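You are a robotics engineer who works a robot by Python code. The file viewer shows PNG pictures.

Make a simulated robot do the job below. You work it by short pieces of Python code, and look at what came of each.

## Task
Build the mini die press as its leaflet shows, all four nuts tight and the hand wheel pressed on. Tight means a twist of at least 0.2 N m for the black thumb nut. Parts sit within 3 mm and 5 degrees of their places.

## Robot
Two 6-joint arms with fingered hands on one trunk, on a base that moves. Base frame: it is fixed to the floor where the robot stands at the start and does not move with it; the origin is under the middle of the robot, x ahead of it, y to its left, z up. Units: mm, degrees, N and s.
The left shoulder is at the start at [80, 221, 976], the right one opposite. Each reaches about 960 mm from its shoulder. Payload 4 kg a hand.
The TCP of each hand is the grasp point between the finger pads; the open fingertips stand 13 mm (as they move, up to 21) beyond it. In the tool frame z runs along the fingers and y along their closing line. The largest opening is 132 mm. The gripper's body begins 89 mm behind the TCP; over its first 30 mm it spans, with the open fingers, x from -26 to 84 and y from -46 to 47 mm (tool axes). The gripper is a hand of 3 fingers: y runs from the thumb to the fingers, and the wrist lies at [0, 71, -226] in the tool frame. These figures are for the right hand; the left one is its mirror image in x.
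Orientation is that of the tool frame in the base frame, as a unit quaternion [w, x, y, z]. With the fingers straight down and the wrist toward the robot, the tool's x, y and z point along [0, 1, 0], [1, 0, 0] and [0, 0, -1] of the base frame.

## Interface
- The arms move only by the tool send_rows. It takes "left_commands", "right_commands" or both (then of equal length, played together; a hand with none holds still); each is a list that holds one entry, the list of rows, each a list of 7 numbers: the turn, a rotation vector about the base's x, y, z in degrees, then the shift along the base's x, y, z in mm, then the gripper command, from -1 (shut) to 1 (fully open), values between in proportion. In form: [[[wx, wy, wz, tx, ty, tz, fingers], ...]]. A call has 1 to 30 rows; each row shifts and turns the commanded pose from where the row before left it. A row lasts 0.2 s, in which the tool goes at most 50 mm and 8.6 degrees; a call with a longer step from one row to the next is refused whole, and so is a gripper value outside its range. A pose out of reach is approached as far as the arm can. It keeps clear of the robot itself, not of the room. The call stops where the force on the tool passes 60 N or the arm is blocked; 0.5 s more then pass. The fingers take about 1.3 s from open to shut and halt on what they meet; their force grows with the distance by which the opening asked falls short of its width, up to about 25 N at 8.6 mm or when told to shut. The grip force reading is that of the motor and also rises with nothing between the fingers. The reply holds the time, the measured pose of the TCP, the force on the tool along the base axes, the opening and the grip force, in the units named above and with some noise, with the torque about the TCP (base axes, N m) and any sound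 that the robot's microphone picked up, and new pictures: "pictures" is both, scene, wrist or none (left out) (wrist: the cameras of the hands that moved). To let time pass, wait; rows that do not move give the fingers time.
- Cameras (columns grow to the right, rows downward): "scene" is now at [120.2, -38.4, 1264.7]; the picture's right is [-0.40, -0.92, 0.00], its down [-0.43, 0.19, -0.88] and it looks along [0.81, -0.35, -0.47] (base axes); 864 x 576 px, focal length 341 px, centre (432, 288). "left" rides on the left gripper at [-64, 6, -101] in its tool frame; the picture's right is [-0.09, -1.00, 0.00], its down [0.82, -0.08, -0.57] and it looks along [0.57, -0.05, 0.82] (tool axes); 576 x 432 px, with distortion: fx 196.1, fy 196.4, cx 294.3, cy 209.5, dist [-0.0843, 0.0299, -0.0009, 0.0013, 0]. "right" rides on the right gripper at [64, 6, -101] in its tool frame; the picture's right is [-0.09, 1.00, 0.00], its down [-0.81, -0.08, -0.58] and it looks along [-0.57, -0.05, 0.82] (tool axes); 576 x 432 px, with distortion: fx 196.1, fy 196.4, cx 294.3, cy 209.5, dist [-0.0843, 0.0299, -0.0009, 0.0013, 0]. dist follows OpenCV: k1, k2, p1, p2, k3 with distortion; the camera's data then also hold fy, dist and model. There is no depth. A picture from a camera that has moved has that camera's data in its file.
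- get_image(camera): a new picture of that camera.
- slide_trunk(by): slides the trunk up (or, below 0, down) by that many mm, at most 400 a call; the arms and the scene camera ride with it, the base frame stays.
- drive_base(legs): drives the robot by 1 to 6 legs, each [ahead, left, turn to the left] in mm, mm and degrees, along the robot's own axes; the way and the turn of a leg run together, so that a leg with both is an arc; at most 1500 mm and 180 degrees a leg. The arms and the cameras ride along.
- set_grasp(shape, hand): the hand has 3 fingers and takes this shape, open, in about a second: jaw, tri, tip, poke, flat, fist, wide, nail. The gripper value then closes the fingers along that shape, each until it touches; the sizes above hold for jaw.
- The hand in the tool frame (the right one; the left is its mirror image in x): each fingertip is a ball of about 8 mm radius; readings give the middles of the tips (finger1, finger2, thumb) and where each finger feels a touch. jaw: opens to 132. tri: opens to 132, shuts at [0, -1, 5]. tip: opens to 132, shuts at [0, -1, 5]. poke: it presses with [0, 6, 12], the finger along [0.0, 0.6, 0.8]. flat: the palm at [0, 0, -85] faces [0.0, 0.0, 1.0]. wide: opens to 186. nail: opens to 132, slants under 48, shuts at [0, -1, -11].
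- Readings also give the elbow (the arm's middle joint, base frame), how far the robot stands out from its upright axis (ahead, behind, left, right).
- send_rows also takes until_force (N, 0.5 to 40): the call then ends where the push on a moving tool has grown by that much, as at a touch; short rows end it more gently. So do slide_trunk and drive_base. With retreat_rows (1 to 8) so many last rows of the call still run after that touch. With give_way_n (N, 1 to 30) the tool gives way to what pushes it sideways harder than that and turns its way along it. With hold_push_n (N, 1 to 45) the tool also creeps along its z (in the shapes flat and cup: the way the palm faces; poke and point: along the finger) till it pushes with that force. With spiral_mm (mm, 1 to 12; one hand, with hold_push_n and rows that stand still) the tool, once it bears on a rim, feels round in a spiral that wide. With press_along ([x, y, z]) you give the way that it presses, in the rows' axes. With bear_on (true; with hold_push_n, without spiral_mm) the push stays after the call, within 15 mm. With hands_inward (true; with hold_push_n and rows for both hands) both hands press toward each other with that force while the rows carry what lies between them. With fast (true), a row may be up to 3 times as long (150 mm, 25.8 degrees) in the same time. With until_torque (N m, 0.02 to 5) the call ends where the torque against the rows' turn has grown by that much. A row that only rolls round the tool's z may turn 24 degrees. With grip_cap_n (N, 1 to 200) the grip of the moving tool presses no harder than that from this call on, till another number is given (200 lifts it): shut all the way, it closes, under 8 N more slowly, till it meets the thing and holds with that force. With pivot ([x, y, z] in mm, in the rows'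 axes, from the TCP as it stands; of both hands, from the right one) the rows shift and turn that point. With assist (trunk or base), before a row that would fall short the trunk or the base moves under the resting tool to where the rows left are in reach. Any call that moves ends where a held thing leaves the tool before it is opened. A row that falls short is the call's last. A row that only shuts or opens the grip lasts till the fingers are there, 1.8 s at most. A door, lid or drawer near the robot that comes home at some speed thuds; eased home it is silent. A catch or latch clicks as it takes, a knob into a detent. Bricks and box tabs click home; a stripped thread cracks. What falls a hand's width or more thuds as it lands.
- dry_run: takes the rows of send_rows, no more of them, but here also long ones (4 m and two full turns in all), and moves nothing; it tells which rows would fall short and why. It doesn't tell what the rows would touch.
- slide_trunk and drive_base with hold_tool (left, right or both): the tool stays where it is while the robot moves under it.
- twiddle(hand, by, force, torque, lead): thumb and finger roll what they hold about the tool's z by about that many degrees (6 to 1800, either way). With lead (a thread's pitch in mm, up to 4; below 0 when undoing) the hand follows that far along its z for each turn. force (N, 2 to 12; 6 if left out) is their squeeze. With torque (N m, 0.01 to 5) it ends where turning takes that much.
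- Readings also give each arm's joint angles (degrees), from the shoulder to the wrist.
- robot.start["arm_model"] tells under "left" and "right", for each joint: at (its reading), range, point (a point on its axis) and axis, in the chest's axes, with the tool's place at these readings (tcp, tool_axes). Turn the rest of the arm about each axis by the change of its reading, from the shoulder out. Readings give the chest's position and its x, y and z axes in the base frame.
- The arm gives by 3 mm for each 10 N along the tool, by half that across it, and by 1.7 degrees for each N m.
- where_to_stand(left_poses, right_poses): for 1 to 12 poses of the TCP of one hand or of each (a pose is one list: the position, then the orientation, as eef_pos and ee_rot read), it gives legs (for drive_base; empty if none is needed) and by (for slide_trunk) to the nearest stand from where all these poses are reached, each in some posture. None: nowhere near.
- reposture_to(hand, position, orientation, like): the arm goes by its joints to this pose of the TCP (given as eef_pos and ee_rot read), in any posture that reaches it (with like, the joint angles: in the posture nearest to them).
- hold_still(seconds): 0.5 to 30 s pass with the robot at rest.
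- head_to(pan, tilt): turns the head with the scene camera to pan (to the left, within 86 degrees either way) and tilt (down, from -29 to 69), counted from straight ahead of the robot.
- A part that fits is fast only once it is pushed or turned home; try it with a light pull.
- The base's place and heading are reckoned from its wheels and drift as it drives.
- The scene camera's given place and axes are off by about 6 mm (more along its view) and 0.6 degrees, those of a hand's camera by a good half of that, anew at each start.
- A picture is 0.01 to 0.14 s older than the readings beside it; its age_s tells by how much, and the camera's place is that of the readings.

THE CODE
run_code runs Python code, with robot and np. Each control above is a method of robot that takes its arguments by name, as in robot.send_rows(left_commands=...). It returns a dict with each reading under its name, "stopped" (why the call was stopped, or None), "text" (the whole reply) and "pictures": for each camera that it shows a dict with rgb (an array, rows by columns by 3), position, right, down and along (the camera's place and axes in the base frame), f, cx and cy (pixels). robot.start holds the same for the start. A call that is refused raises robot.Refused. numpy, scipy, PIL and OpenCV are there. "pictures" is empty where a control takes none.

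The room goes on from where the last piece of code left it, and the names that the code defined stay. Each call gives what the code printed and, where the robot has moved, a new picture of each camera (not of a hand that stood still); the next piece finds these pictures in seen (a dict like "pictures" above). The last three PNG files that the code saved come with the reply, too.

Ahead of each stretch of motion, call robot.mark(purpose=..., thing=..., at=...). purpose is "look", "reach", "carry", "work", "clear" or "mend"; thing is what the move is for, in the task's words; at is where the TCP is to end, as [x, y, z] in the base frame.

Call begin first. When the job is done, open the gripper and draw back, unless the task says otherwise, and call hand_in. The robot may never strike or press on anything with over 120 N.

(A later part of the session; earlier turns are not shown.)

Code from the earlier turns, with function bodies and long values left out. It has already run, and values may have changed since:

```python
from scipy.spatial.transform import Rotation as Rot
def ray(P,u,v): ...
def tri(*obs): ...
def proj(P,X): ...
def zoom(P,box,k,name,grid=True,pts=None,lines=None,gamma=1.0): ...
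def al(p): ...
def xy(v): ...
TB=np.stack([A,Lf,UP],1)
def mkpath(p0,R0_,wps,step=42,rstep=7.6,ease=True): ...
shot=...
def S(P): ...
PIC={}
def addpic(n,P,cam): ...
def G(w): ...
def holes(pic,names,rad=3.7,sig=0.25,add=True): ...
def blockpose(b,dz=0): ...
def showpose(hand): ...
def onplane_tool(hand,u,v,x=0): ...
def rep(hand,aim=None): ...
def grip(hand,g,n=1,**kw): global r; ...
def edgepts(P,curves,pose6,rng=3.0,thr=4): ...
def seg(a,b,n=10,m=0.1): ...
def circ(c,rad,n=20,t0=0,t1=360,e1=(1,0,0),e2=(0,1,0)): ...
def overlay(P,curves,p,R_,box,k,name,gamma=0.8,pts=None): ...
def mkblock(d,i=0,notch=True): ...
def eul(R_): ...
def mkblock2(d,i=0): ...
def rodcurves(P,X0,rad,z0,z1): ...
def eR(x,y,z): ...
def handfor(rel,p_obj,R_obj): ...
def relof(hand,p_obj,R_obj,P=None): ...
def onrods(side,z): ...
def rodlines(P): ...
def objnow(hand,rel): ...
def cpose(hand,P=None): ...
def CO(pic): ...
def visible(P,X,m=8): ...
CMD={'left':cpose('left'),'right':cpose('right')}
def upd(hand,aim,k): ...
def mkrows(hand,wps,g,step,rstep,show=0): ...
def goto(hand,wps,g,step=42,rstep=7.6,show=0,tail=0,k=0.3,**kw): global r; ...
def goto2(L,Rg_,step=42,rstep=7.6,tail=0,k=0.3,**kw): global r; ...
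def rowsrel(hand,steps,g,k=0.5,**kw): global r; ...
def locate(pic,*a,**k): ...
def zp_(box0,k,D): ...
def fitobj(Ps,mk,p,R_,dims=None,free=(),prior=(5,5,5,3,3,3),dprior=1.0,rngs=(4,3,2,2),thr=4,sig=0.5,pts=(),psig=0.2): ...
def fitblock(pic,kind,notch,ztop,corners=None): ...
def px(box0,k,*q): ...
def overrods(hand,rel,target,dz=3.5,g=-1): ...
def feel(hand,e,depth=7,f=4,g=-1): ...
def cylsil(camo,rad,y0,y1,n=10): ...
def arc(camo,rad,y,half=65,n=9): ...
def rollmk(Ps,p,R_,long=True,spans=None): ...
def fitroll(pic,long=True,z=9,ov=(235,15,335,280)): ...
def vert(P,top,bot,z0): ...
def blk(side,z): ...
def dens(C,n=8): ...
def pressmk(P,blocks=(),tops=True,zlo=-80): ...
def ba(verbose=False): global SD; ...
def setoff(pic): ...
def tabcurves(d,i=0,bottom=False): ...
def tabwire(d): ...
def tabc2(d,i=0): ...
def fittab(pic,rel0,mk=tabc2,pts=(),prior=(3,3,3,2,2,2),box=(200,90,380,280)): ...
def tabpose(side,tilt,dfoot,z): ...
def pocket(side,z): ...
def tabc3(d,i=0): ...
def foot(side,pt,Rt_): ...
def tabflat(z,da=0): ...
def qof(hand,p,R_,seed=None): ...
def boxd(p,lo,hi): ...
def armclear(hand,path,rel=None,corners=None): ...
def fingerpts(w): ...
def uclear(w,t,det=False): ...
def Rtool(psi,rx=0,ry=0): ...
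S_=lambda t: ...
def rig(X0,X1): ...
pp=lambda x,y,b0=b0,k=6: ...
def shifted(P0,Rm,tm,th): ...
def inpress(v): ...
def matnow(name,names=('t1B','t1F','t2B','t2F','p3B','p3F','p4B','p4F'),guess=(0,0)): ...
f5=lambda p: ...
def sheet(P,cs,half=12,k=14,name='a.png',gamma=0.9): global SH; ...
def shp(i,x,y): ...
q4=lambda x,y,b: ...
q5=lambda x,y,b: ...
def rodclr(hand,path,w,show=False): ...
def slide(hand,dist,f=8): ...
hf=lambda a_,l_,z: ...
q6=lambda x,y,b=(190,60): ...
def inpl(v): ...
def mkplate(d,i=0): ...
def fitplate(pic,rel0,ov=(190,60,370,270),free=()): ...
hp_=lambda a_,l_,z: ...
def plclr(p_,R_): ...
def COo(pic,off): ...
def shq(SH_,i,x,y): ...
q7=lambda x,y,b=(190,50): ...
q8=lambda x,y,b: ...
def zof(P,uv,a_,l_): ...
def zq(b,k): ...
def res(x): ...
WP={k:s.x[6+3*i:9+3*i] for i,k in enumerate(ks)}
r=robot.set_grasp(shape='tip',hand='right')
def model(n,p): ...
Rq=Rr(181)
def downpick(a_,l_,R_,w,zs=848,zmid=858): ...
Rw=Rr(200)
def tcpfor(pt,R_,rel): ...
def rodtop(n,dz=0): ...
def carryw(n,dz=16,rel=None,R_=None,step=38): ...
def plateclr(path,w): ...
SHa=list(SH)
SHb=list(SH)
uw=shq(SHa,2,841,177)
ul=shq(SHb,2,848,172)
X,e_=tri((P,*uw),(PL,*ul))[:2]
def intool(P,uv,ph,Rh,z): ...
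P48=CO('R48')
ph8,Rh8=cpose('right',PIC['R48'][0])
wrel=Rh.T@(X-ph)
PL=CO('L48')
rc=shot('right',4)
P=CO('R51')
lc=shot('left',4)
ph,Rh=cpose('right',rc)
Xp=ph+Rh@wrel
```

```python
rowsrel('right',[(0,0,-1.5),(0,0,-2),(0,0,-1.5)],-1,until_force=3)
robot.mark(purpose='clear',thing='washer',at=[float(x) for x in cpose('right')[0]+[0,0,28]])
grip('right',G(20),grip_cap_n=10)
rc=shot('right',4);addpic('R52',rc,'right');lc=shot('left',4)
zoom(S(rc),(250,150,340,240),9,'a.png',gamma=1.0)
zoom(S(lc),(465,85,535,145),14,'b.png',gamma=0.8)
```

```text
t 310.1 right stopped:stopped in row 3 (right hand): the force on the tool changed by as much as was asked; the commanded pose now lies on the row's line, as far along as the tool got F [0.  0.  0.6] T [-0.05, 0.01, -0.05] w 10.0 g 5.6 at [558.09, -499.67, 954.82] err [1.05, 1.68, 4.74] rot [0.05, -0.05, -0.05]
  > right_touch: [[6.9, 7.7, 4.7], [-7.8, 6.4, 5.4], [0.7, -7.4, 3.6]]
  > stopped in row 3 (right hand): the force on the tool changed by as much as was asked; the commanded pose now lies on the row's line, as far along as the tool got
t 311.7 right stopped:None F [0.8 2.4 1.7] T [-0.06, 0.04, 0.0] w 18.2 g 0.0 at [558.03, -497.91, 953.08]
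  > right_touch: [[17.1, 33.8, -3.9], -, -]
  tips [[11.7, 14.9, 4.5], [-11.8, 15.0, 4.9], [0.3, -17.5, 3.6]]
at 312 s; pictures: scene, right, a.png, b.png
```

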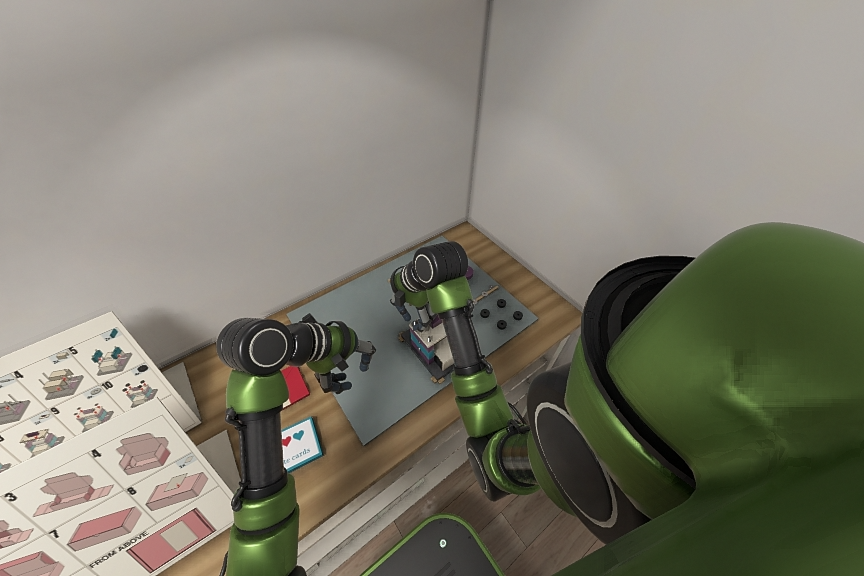

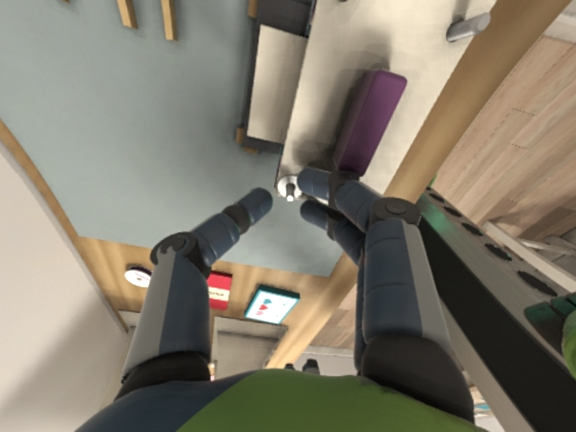

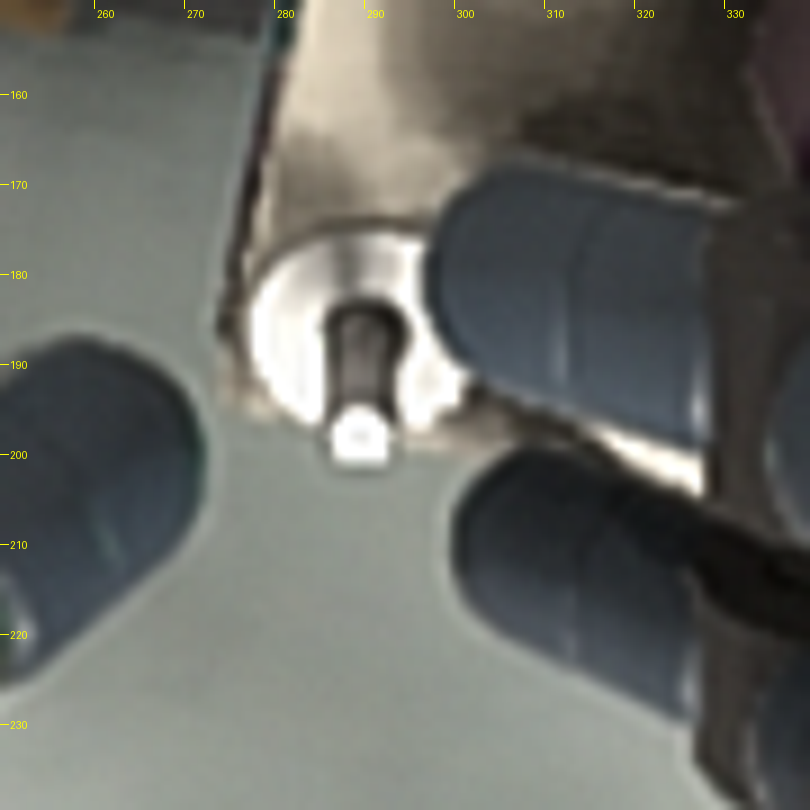

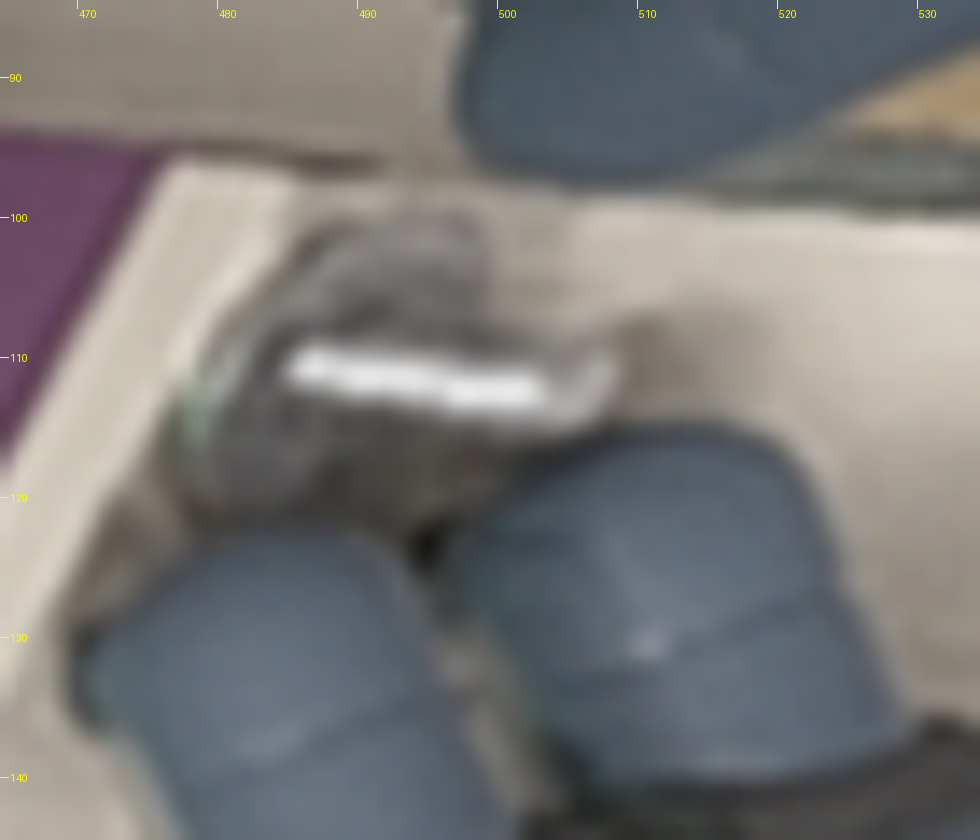

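```python
def backw(pt,R_,z=862,w=20):
    CMD['right']=cpose('right');p0_,R0_=CMD['right'];a0=al(p0_);t_=np.array(pt[:2],float);u=t_-a0[:2];L=np.linalg.norm(u);u/=L
    f=min(0.85,max(0.2,(-640-a0[1])/(t_[1]-a0[1])));m=a0[:2]+u*L*f
    Rm_=Rot.from_rotvec(0.5*Rot.from_matrix(R_@R0_.T).as_rotvec()).as_matrix()@R0_
    wps=[(xy(a0+[0,0,14]),R0_)]
    if a0[1]>-550: wps.append((xy(np.r_[a0[:2]+u*30,986]),R0_))
    wps+=[(xy(np.r_[m,980]),Rm_),(xy(np.r_[t_*0.8+m*0.2,915]),R_),(xy(np.r_[t_,z]),R_)]
    path=mkpath(p0_,R0_,wps,19);rodclr('right',path,w);plateclr(path,w)
    return wps
wps=backw([582.2,-716.9],Rq)
robot.mark(purpose='reach',thing='washer',at=[float(x) for x in xy(WP['w2']+[0,0,3])])
goto('right',wps,lambda t:G(20+16*np.clip((t-0.4)/0.4,0,1)),step=38,tail=1,k=0.7)
rc=shot('right',4);addpic('R53',rc,'right');P=CO('R53')
zoom(S(rc),(200,40,400,240),5,'a.png',pts=[proj(P,xy(WP[n]))[0] for n in('w2','w3','n1','n2')])
```

```text
rod clearance [8, 15, 25, 35, 25, 17, 17, 15, 22, 34, 45, 56, 66, 74, 80, 83, 79, 78]
press clearance [4, 9, 16, 15, 15, 15, 18, 30, 33, 38, 43, 49, 58, 64, 61, 62, 65, 64]
rows 10 min margin 14 max joint step 5
t 314.3 right stopped:None F [ 0.9 -0.2 -0.4] T [-0.02, 0.03, 0.01] w 36.2 g 0.2 at [582.8, -719.53, 863.06] err [0.6, -2.63, 1.06] rot [0.38, -0.08, 0.39]
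at 314 s; pictures: scene, right, a.png
```

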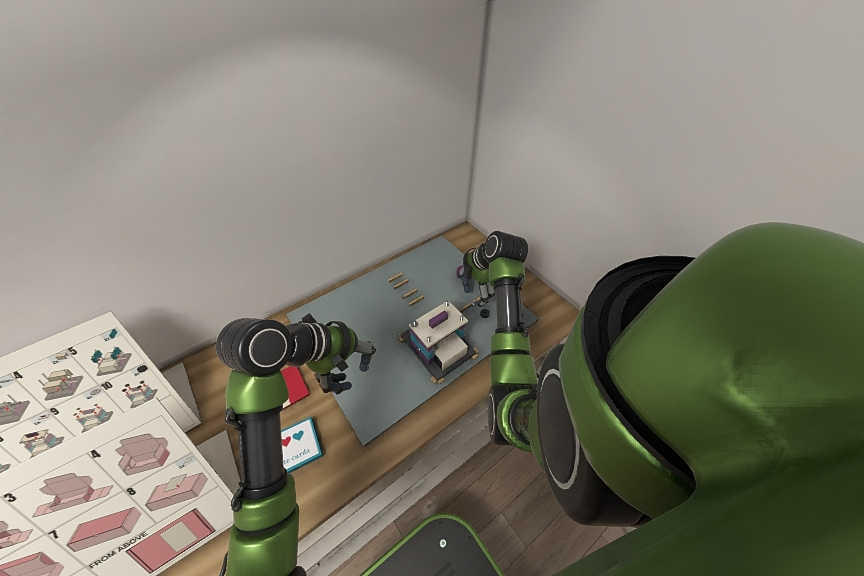

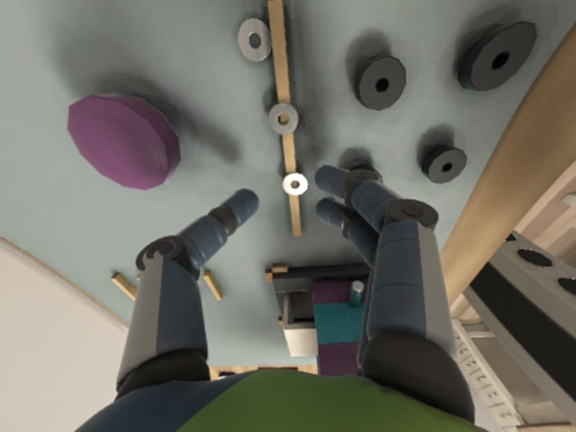

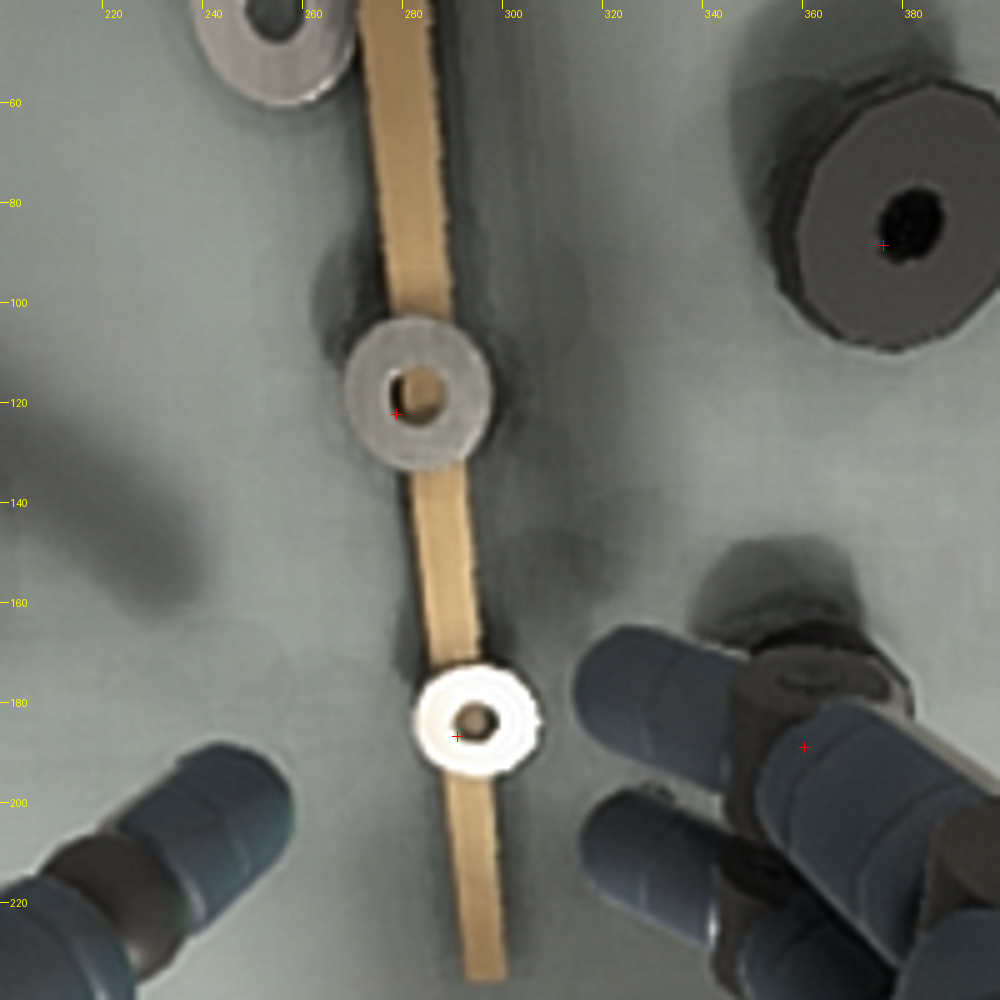

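```python
Z=zq((200,40),5)
P=locate('R53',[],extra=[('w2',*Z(477,721)),('w3',*Z(419,394)),('n2',*Z(912,225))],zprior=1.5)
downpick(582.2,-716.9,Rq,28,zmid=855)
grip('right',-1,n=5,grip_cap_n=6)
rc=shot('right',4);addpic('R54',rc,'right')
zoom(S(rc),(220,120,360,260),7,'a.png')
```

```text
locate R53 d [2.94, 1.88, 0.68] OFF [1.63, 1.2, 0.01] res [0.0, 0.1, 0.1, 0.1, -0.1, -0.2]
t 315.2 right stopped:None F [-0.6 -0.5  0. ] T [0.02, 0.02, 0.02] w 28.7 g 0.0 at [581.26, -716.6, 848.72] err [-0.94, 0.3, 0.72] rot [0.18, -0.12, -0.02]
t 316.9 right stopped:stopped in row 6 (right hand): the force on the tool changed by as much as was asked; the commanded pose now lies on the row's line, as far along as the tool got F [0.4 0.4 1.1] T [0.0, 0.01, 0.0] w 27.2 g 0.0 at [583.52, -717.07, 843.83] err [1.23, -0.14, 8.9] rot [0.08, -0.04, -0.1]
  > right_touch: [[13.3, 21.1, 14.5], -, [2.0, -25.6, 15.5]]
  > stopped in row 6 (right hand): the force on the tool changed by as much as was asked; the commanded pose now lies on the row's line, as far along as the tool got
[[12.3, 22.1, 5.5], [-12.5, 21.8, 4.5], [0.0, -22.8, 3.9]]
t 318.5 right stopped:None F [ 0.1  0.1 -0.9] T [-0.0, -0.01, 0.01] w 9.5 g 6.2 at [582.49, -715.52, 842.78]
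  > right_touch: [[7.2, 7.6, 5.2], [-8.1, 7.9, 5.6], [1.1, -4.8, 3.7]]
  tips [[11.8, 10.6, 5.5], [-12.3, 13.1, 5.2], [-1.1, -11.5, 2.1]]
at 319 s; pictures: scene, right, a.png
```

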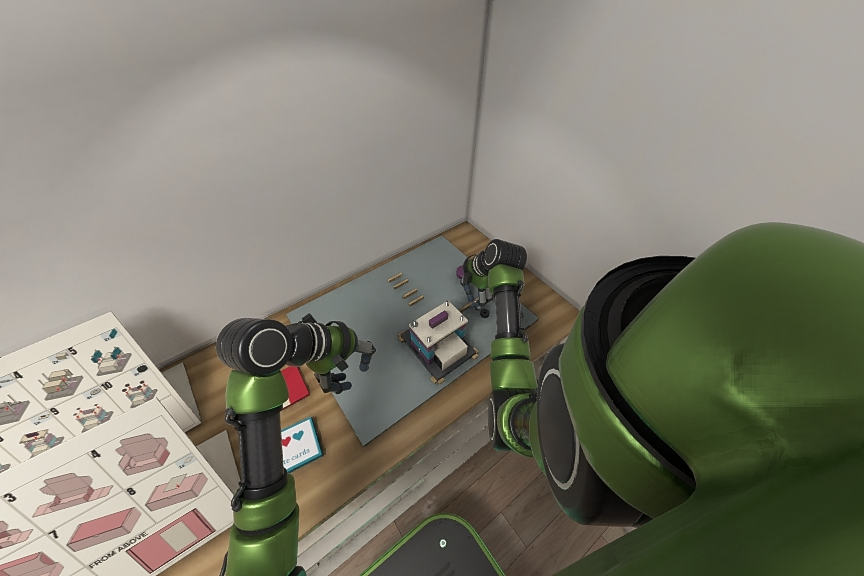

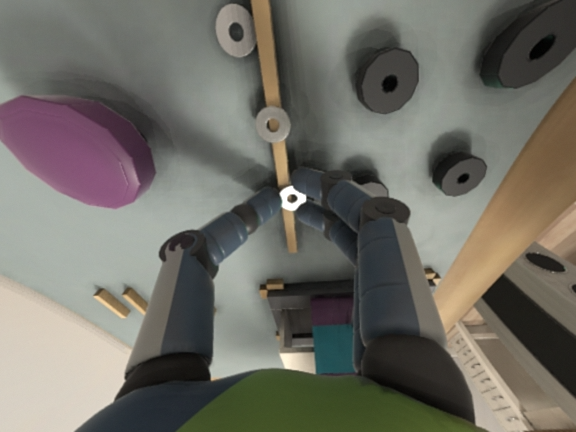

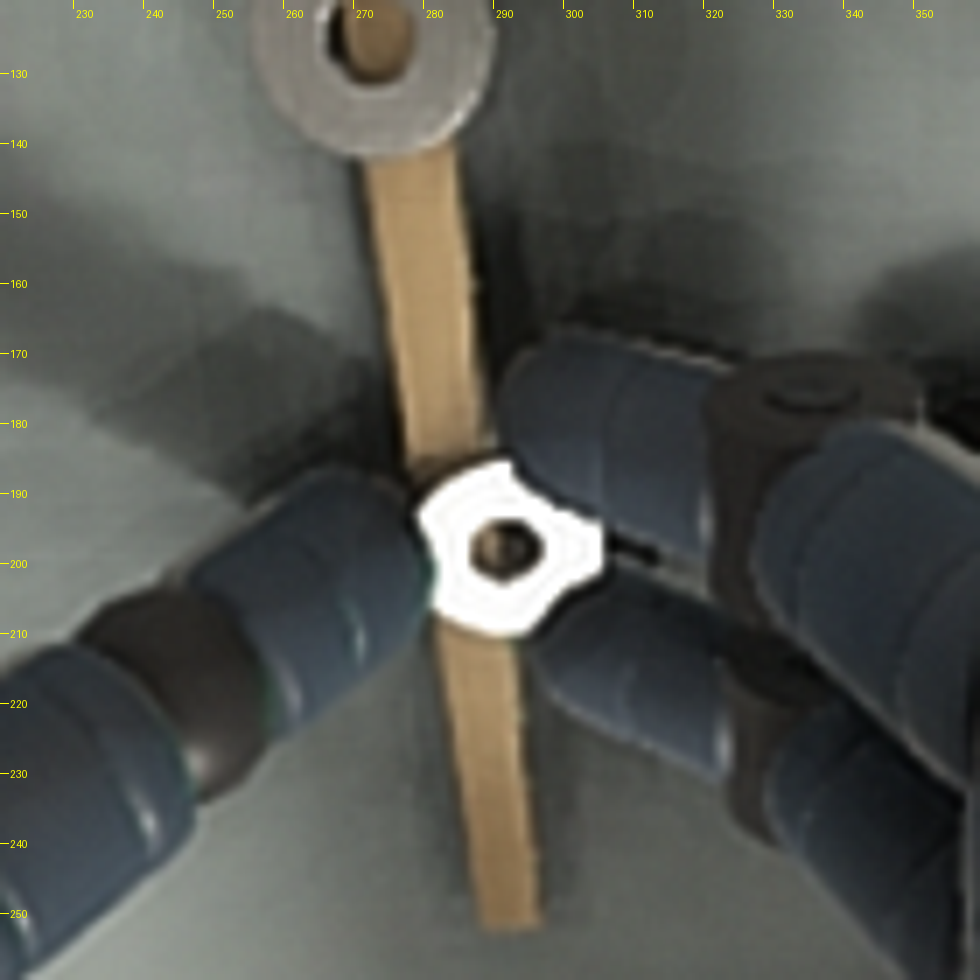

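```python
CMD['right']=cpose('right');wrel=np.array([1.2,2.7,2.7])
wps=carryw('FL',dz=14,rel=wrel);path=mkpath(*CMD['right'],wps,19);rodclr('right',path,10);plateclr(path,10)
robot.mark(purpose='carry',thing='washer',at=[float(x) for x in xy(rodtop('FL',0))])
goto('right',wps,-1,step=38,tail=1,k=0.7)
def two(nr,nl,rod,others):
    global rc,lc,P,PL,SHa,SHb,Xp
    rc=shot('right',4);addpic(nr,rc,'right');P=CO(nr);lc=shot('left',4);addpic(nl,lc,'left');PL=CO(nl)
    ph,Rh=cpose('right',rc);Xp=ph+Rh@wrel;print('pred offset',al(Xp)-rodtop(rod))
    sheet(rc,[proj(P,Xp)[0]]+[np.clip(proj(P,xy(rodtop(n)))[0],14,560) for n in others],half=14,k=12,name='a.png',gamma=1.2);SHa=list(SH)
    sheet(lc,[proj(PL,Xp)[0]]+[np.clip(proj(PL,xy(rodtop(n)))[0],14,562) for n in ('FL','BL','FR')],half=14,k=12,name='b.png');SHb=list(SH)
two('R55','L49','FL',['BL','BR','FR'])
```

```text
rod clearance [75, 79, 83, 85, 79, 72, 62, 52, 42, 32, 20, 15, 21, 22, 29, 29, 19, 9, 7]
press clearance [59, 66, 64, 64, 66, 64, 55, 47, 41, 36, 32, 23, 15, 15, 16, 16, 16, 18, 19]
rows 10 min margin 11 max joint step 7
t 321.0 right stopped:None F [ 0.4 -0.3  0. ] T [0.0, 0.03, 0.0] w 7.4 g 5.9 at [504.1, -504.32, 969.26] err [-0.63, -4.25, -0.18] rot [-0.47, -0.15, 0.08]
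  > right_touch: [[4.8, 6.6, 7.4], [-7.2, 11.0, 13.3], [-0.7, -2.4, 4.3]]
pred offset [-0.6 -4.3 13.8]
at 321 s; pictures: scene, right, a.png, b.png
```

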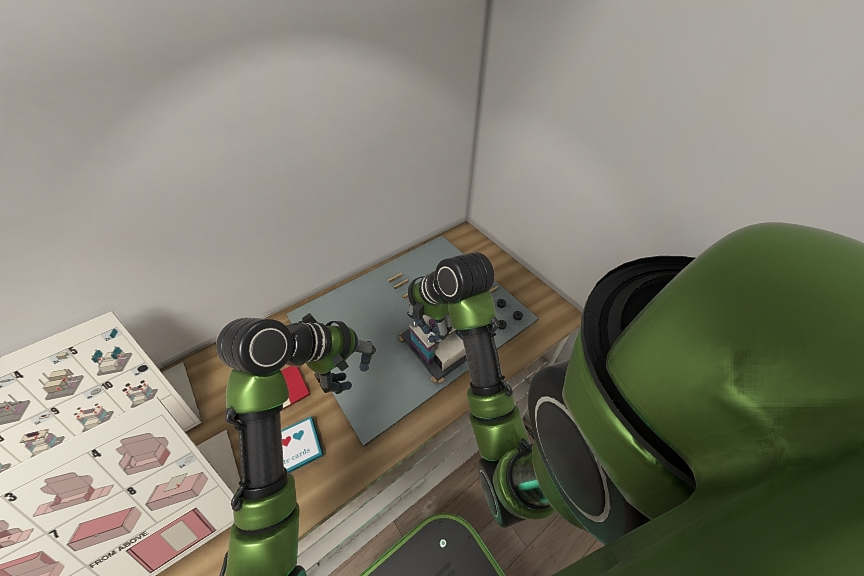

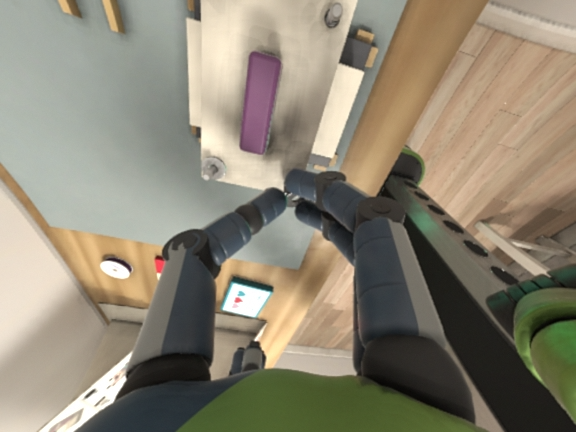

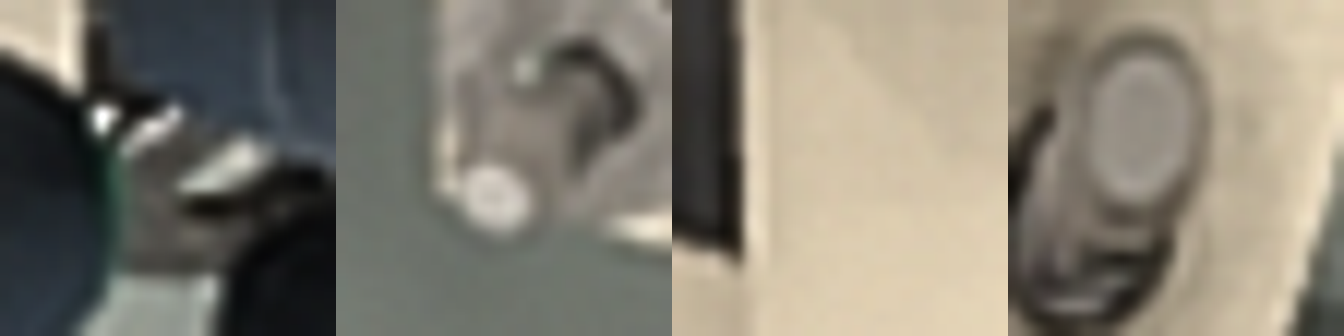

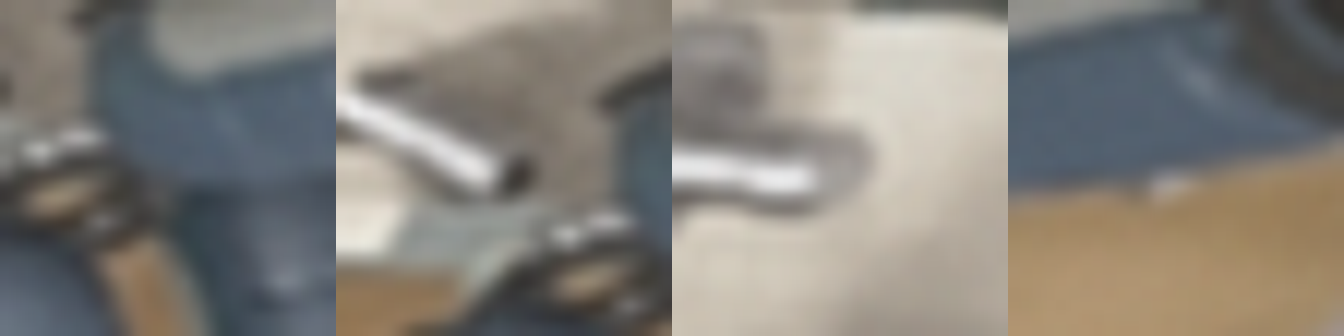

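```python
zoom(S(rc),(262,165,332,235),14,'a.png',gamma=0.8)
zoom(S(lc),(440,145,520,215),14,'b.png',gamma=0.8)
sc=shot('scene',4);zoom(S(sc),(400,300,460,360),14,'c.png',gamma=0.8)
print(r['right_fingertips'],r['right_touch'])
```

```text
[[11.8, 7.8, 3.5], [-12.1, 11.2, 5.1], [0.3, -8.9, 2.2]] [[4.8, 6.6, 7.4], [-7.2, 11.0, 13.3], [-0.7, -2.4, 4.3]]
at 321 s; pictures: a.png, b.png, c.png
```

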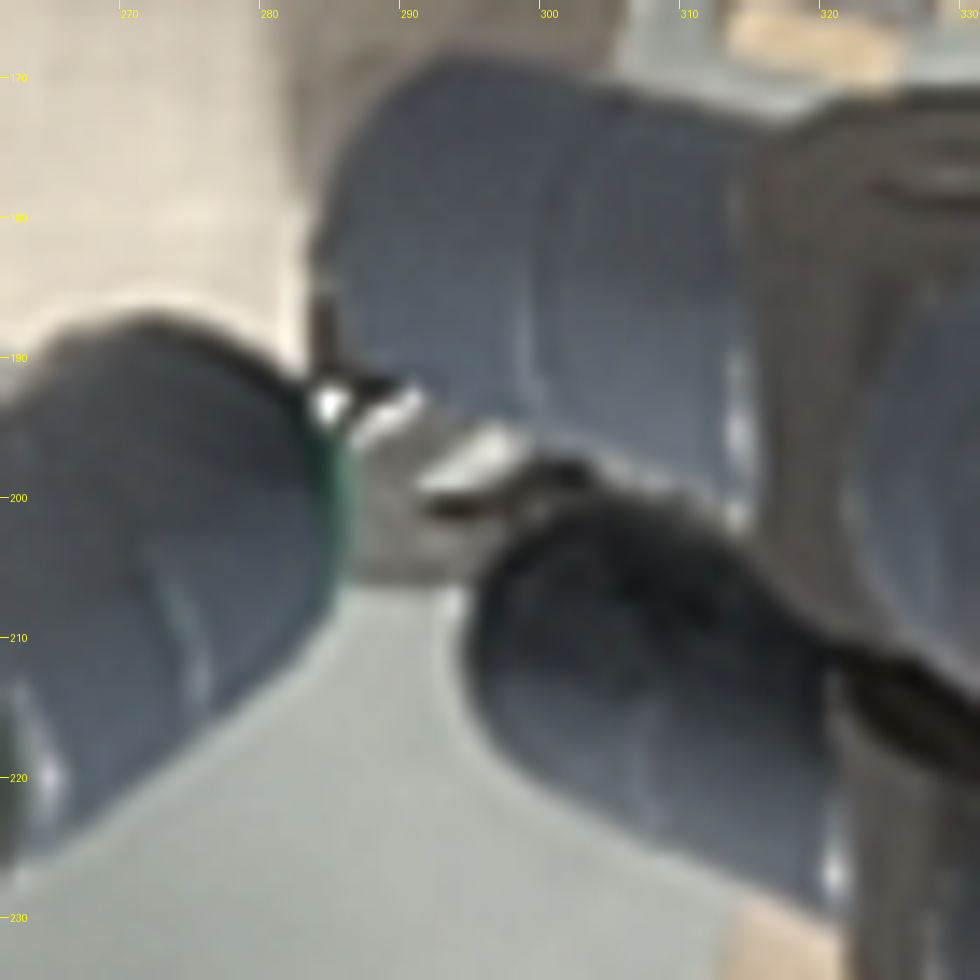

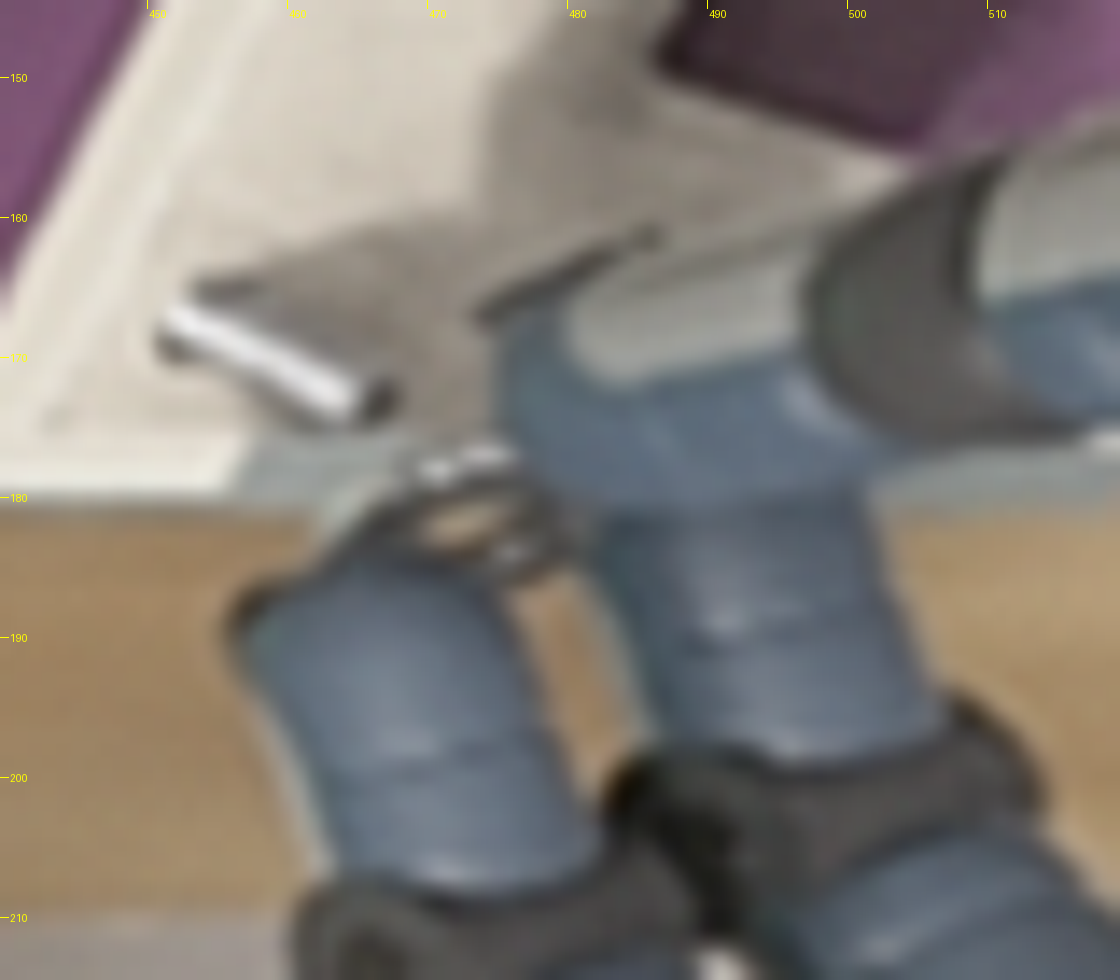

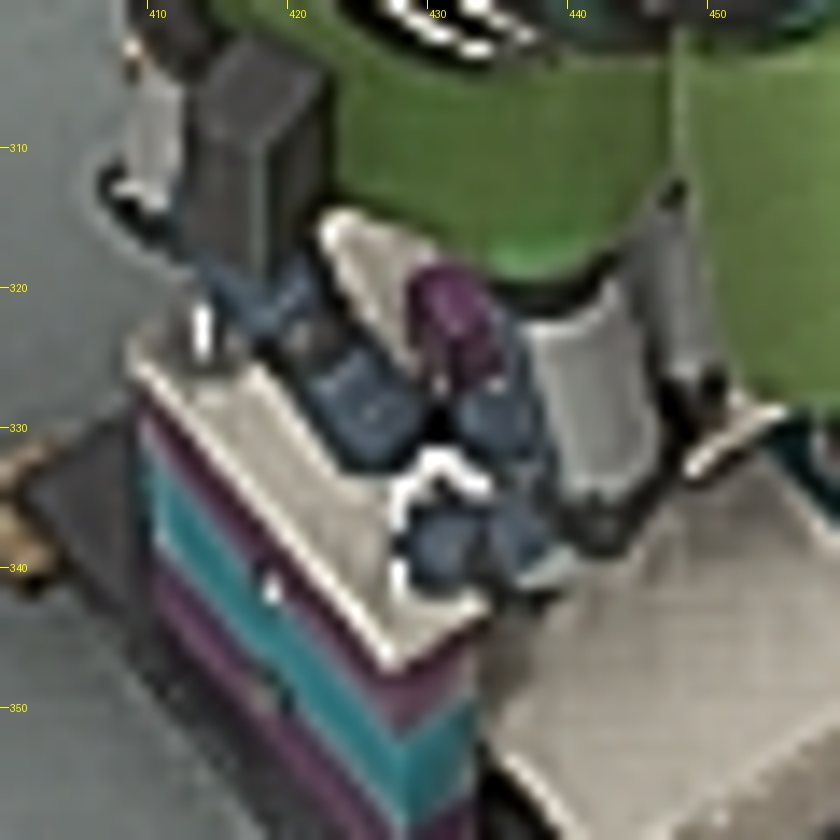

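```python
print(r['text'])
rc=shot('right',4);lc=shot('left',4);sc=shot('scene',4)
from PIL import Image
Image.fromarray(np.clip(rc['rgb'],0,255).astype(np.uint8)).resize((1152,864),Image.BICUBIC).save('a.png')
Image.fromarray(np.clip(lc['rgb'],0,255).astype(np.uint8)).resize((1152,864),Image.BICUBIC).save('b.png')
Image.fromarray(np.clip(sc['rgb'],0,255).astype(np.uint8)).resize((1296,864),Image.BICUBIC).save('c.png')
```

```text
clock: 321.0
left_eef_pos: [577.9, -126.4, 999.0]
left_ee_rot: [0.016, -0.175, 0.981, -0.081]
left_force: [-0.6, 0.5, -0.1]
left_torque: [0.03, 0.02, -0.03]
left_gripper_width: 26.9
left_grasp_force: 0.1
left_shape: jaw
left_fingertips: [[-11.6, 21.2, 5.0], [12.4, 21.0, 4.8], [-0.7, -22.7, 4.4]]
left_joint angles: [-32.2, 16.1, 0.0, 116.2, 40.2, -97.7, 140.9]
left_elbow: [264.4, 34.9, 1009.6]
right_eef_pos: [646.6, -300.8, 969.4]
right_ee_rot: [0.003, 0.908, -0.42, 0.005]
right_force: [0.5, -0.1, 0.0]
right_torque: [-0.01, 0.03, 0.0]
right_gripper_width: 7.4
right_grasp_force: 5.9
right_shape: tip
right_fingertips: [[11.8, 7.8, 3.5], [-12.1, 11.2, 5.1], [0.3, -8.9, 2.2]]
right_touch: [[4.8, 6.6, 7.4], [-7.2, 11.0, 13.3], [-0.7, -2.4, 4.3]]
right_joint angles: [18.4, 0.2, 0.0, 134.2, 23.8, -100.0, 152.5]
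right_elbow: [317.9, -353.4, 984.1]
right joints allow a turn about the tool's z of: [20.0, -30.0]
trunk travel left (down, up): [-611.0, 229.0]
robot x, y, heading: [131.4, -174.4, 20.0]
stands out: [526.0, 290.0, 319.0, 385.0]
chest position: [130.7, -172.2, 1359.0]
chest axes: [[0.94, 0.3412, -0.0018], [-0.3412, 0.94, 0.0007], [0.0019, 0.0, 1.0]]
head pan, tilt: [-36.1, 49.9]
at 321 s; pictures: a.png, b.png, c.png
```

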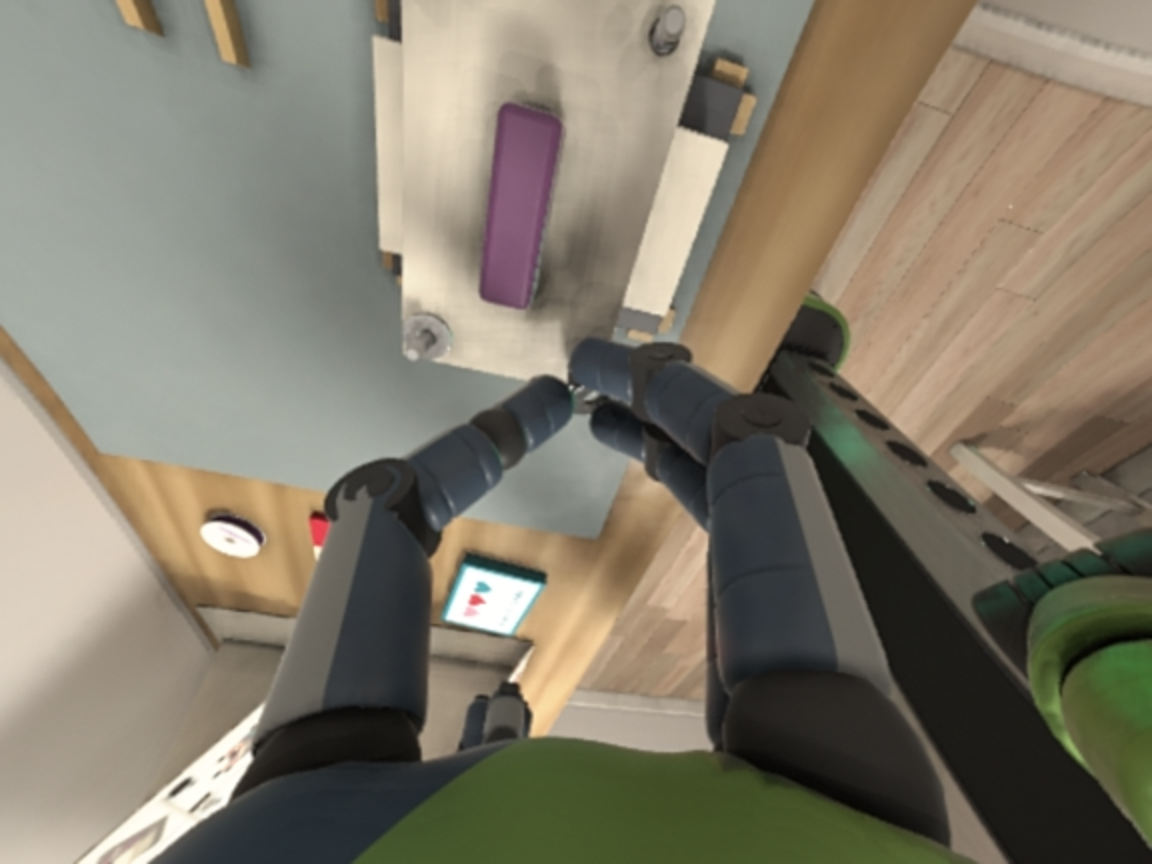

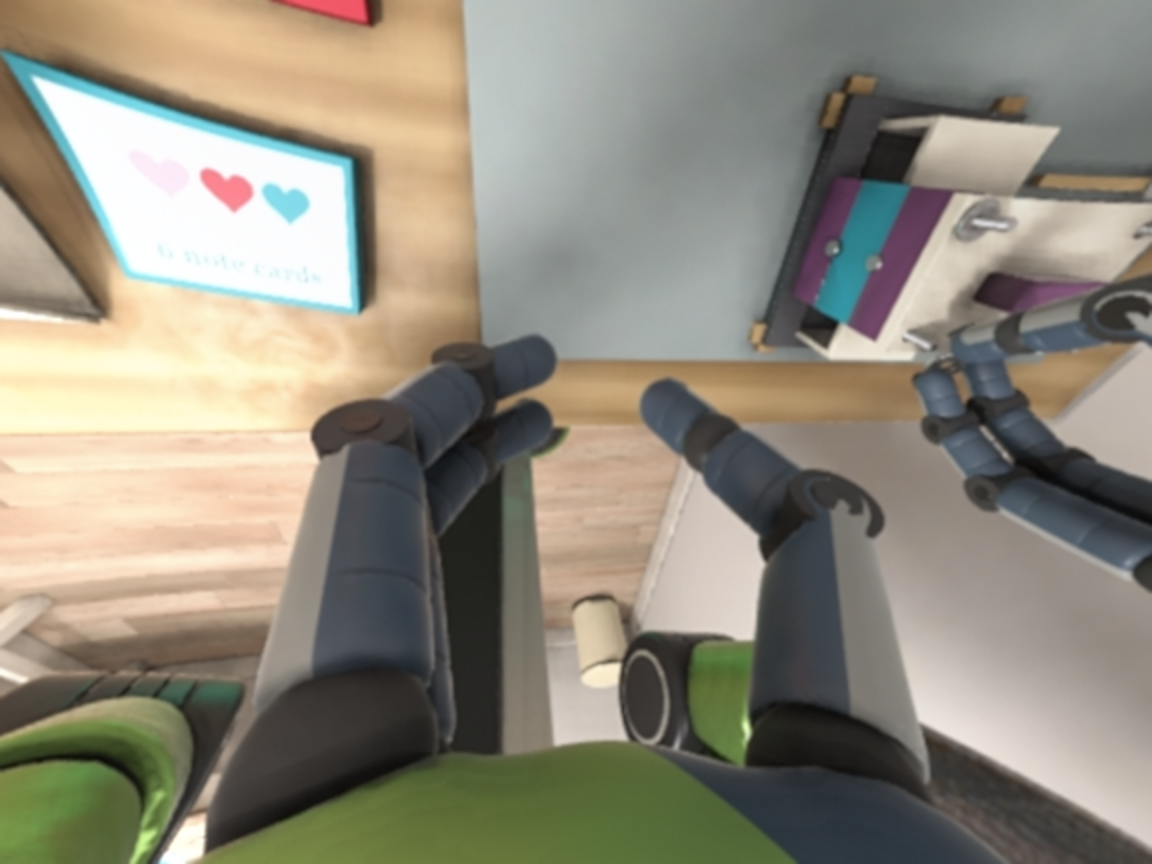

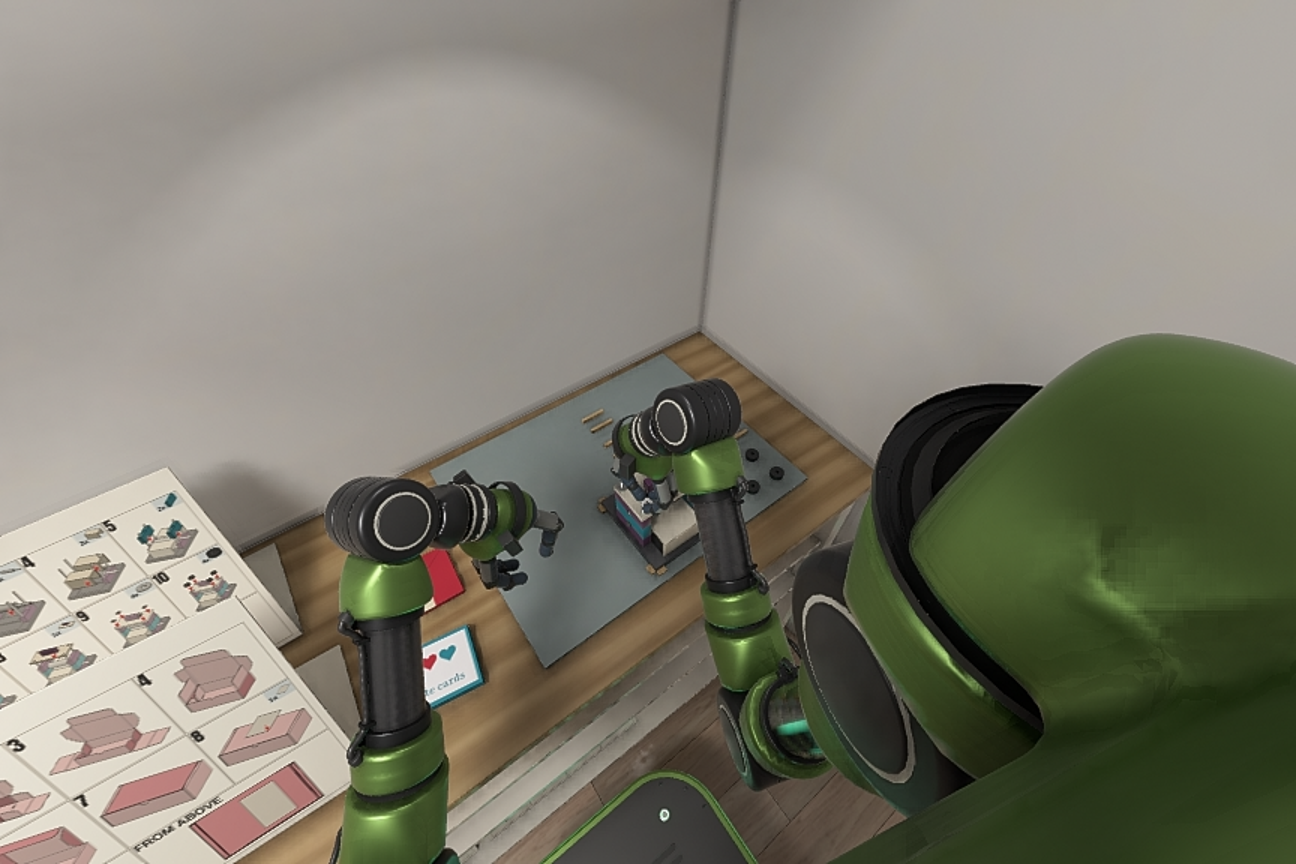

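```python
rc=shot('right',10);addpic('R56',rc,'right');P=CO('R56');lc=shot('left',10);addpic('L50',lc,'left');PL=CO('L50')
zoom(S(rc),(270,175,320,225),20,'a.png',gamma=0.7)
zoom(S(lc),(445,155,495,205),20,'b.png',gamma=0.7)
ph,Rh=cpose('right',rc);print(al(ph),eul(Rh));print(TB.T@Rh)
print(np.round([rodtop(n) for n in('FL','BL','FR','BR')],1))
X,e=tri((P,294.5,197.5),(PL,471.5,181.5));print(al(X),e,Rh.T@(X-ph))
```

```text
[ 504.1 -504.3  969.3] [179.98, -0.49, -69.92]
[[ 0.3 -0.9  0. ]
 [-0.9 -0.3 -0. ]
 [ 0.   0.  -1. ]]
[[ 502.6 -502.1  952.7]
 [ 558.4 -501.5  952.7]
 [ 503.6 -599.7  952.7]
 [ 559.5 -599.1  952.7]]
[ 498.3 -503.5  960.7] [0.9, 0.9] [-2.8  5.1  8.5]
at 321 s; pictures: a.png, b.png
```

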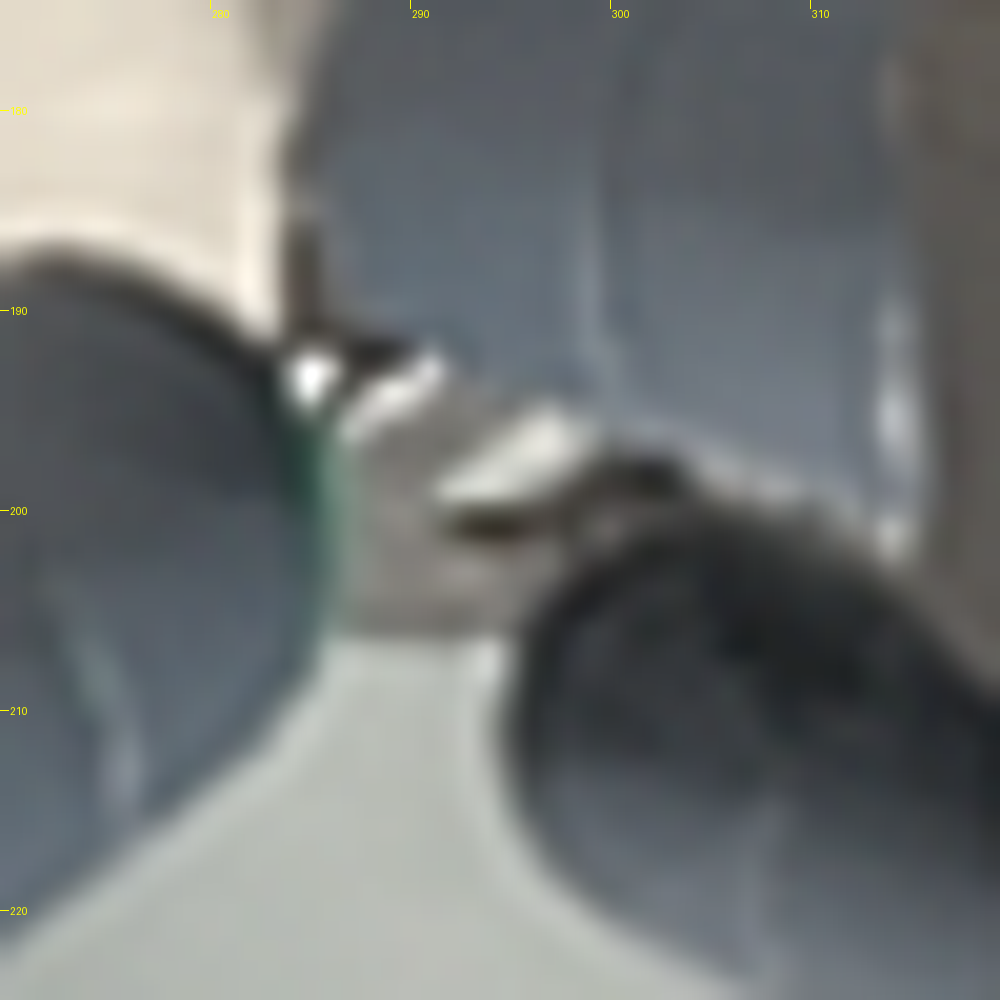

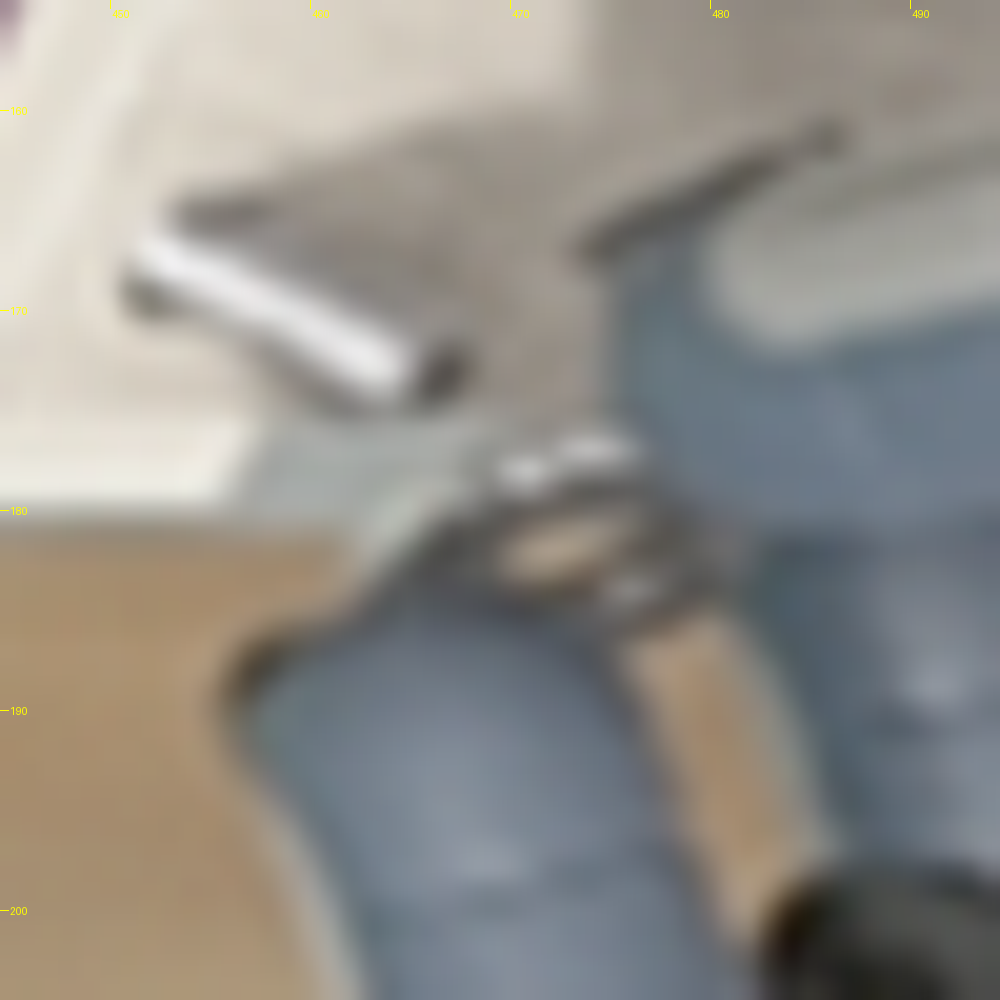

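```python
CMD['right']=cpose('right')
W2S=np.array([496,-668.])
wps=backw(W2S,Rq,z=850,w=8)
robot.mark(purpose='mend',thing='washer',at=xy([*W2S,844]).tolist())
goto('right',wps,-1,step=24,k=0.6)
print(r['right_touch'] if 'right_touch' in r else None,r['right_fingertips'])
```

```text
rod clearance [13, 20, 29, 32, 21, 18, 16, 22, 32, 34, 38, 41, 43, 45, 37, 28, 25]
press clearance [23, 20, 18, 18, 18, 20, 29, 34, 36, 30, 27, 30, 32, 31, 28, 28, 23]
rows 13 min margin 11 max joint step 4
t 324.1 right stopped:None F [0.5 0.1 0.5] T [-0.02, -0.02, 0.03] w 7.4 g 5.7 at [498.24, -665.92, 849.4] err [2.24, 2.08, -0.6] rot [0.62, 0.07, 0.23]
  > right_touch: [[5.4, 7.7, 6.7], [-6.6, 10.8, 13.2], [0.2, -2.0, 3.9]]
[[5.4, 7.7, 6.7], [-6.6, 10.8, 13.2], [0.2, -2.0, 3.9]] [[11.8, 7.8, 3.5], [-12.1, 11.2, 5.1], [-1.0, -8.1, 2.5]]
at 324 s; pictures: scene, right
```

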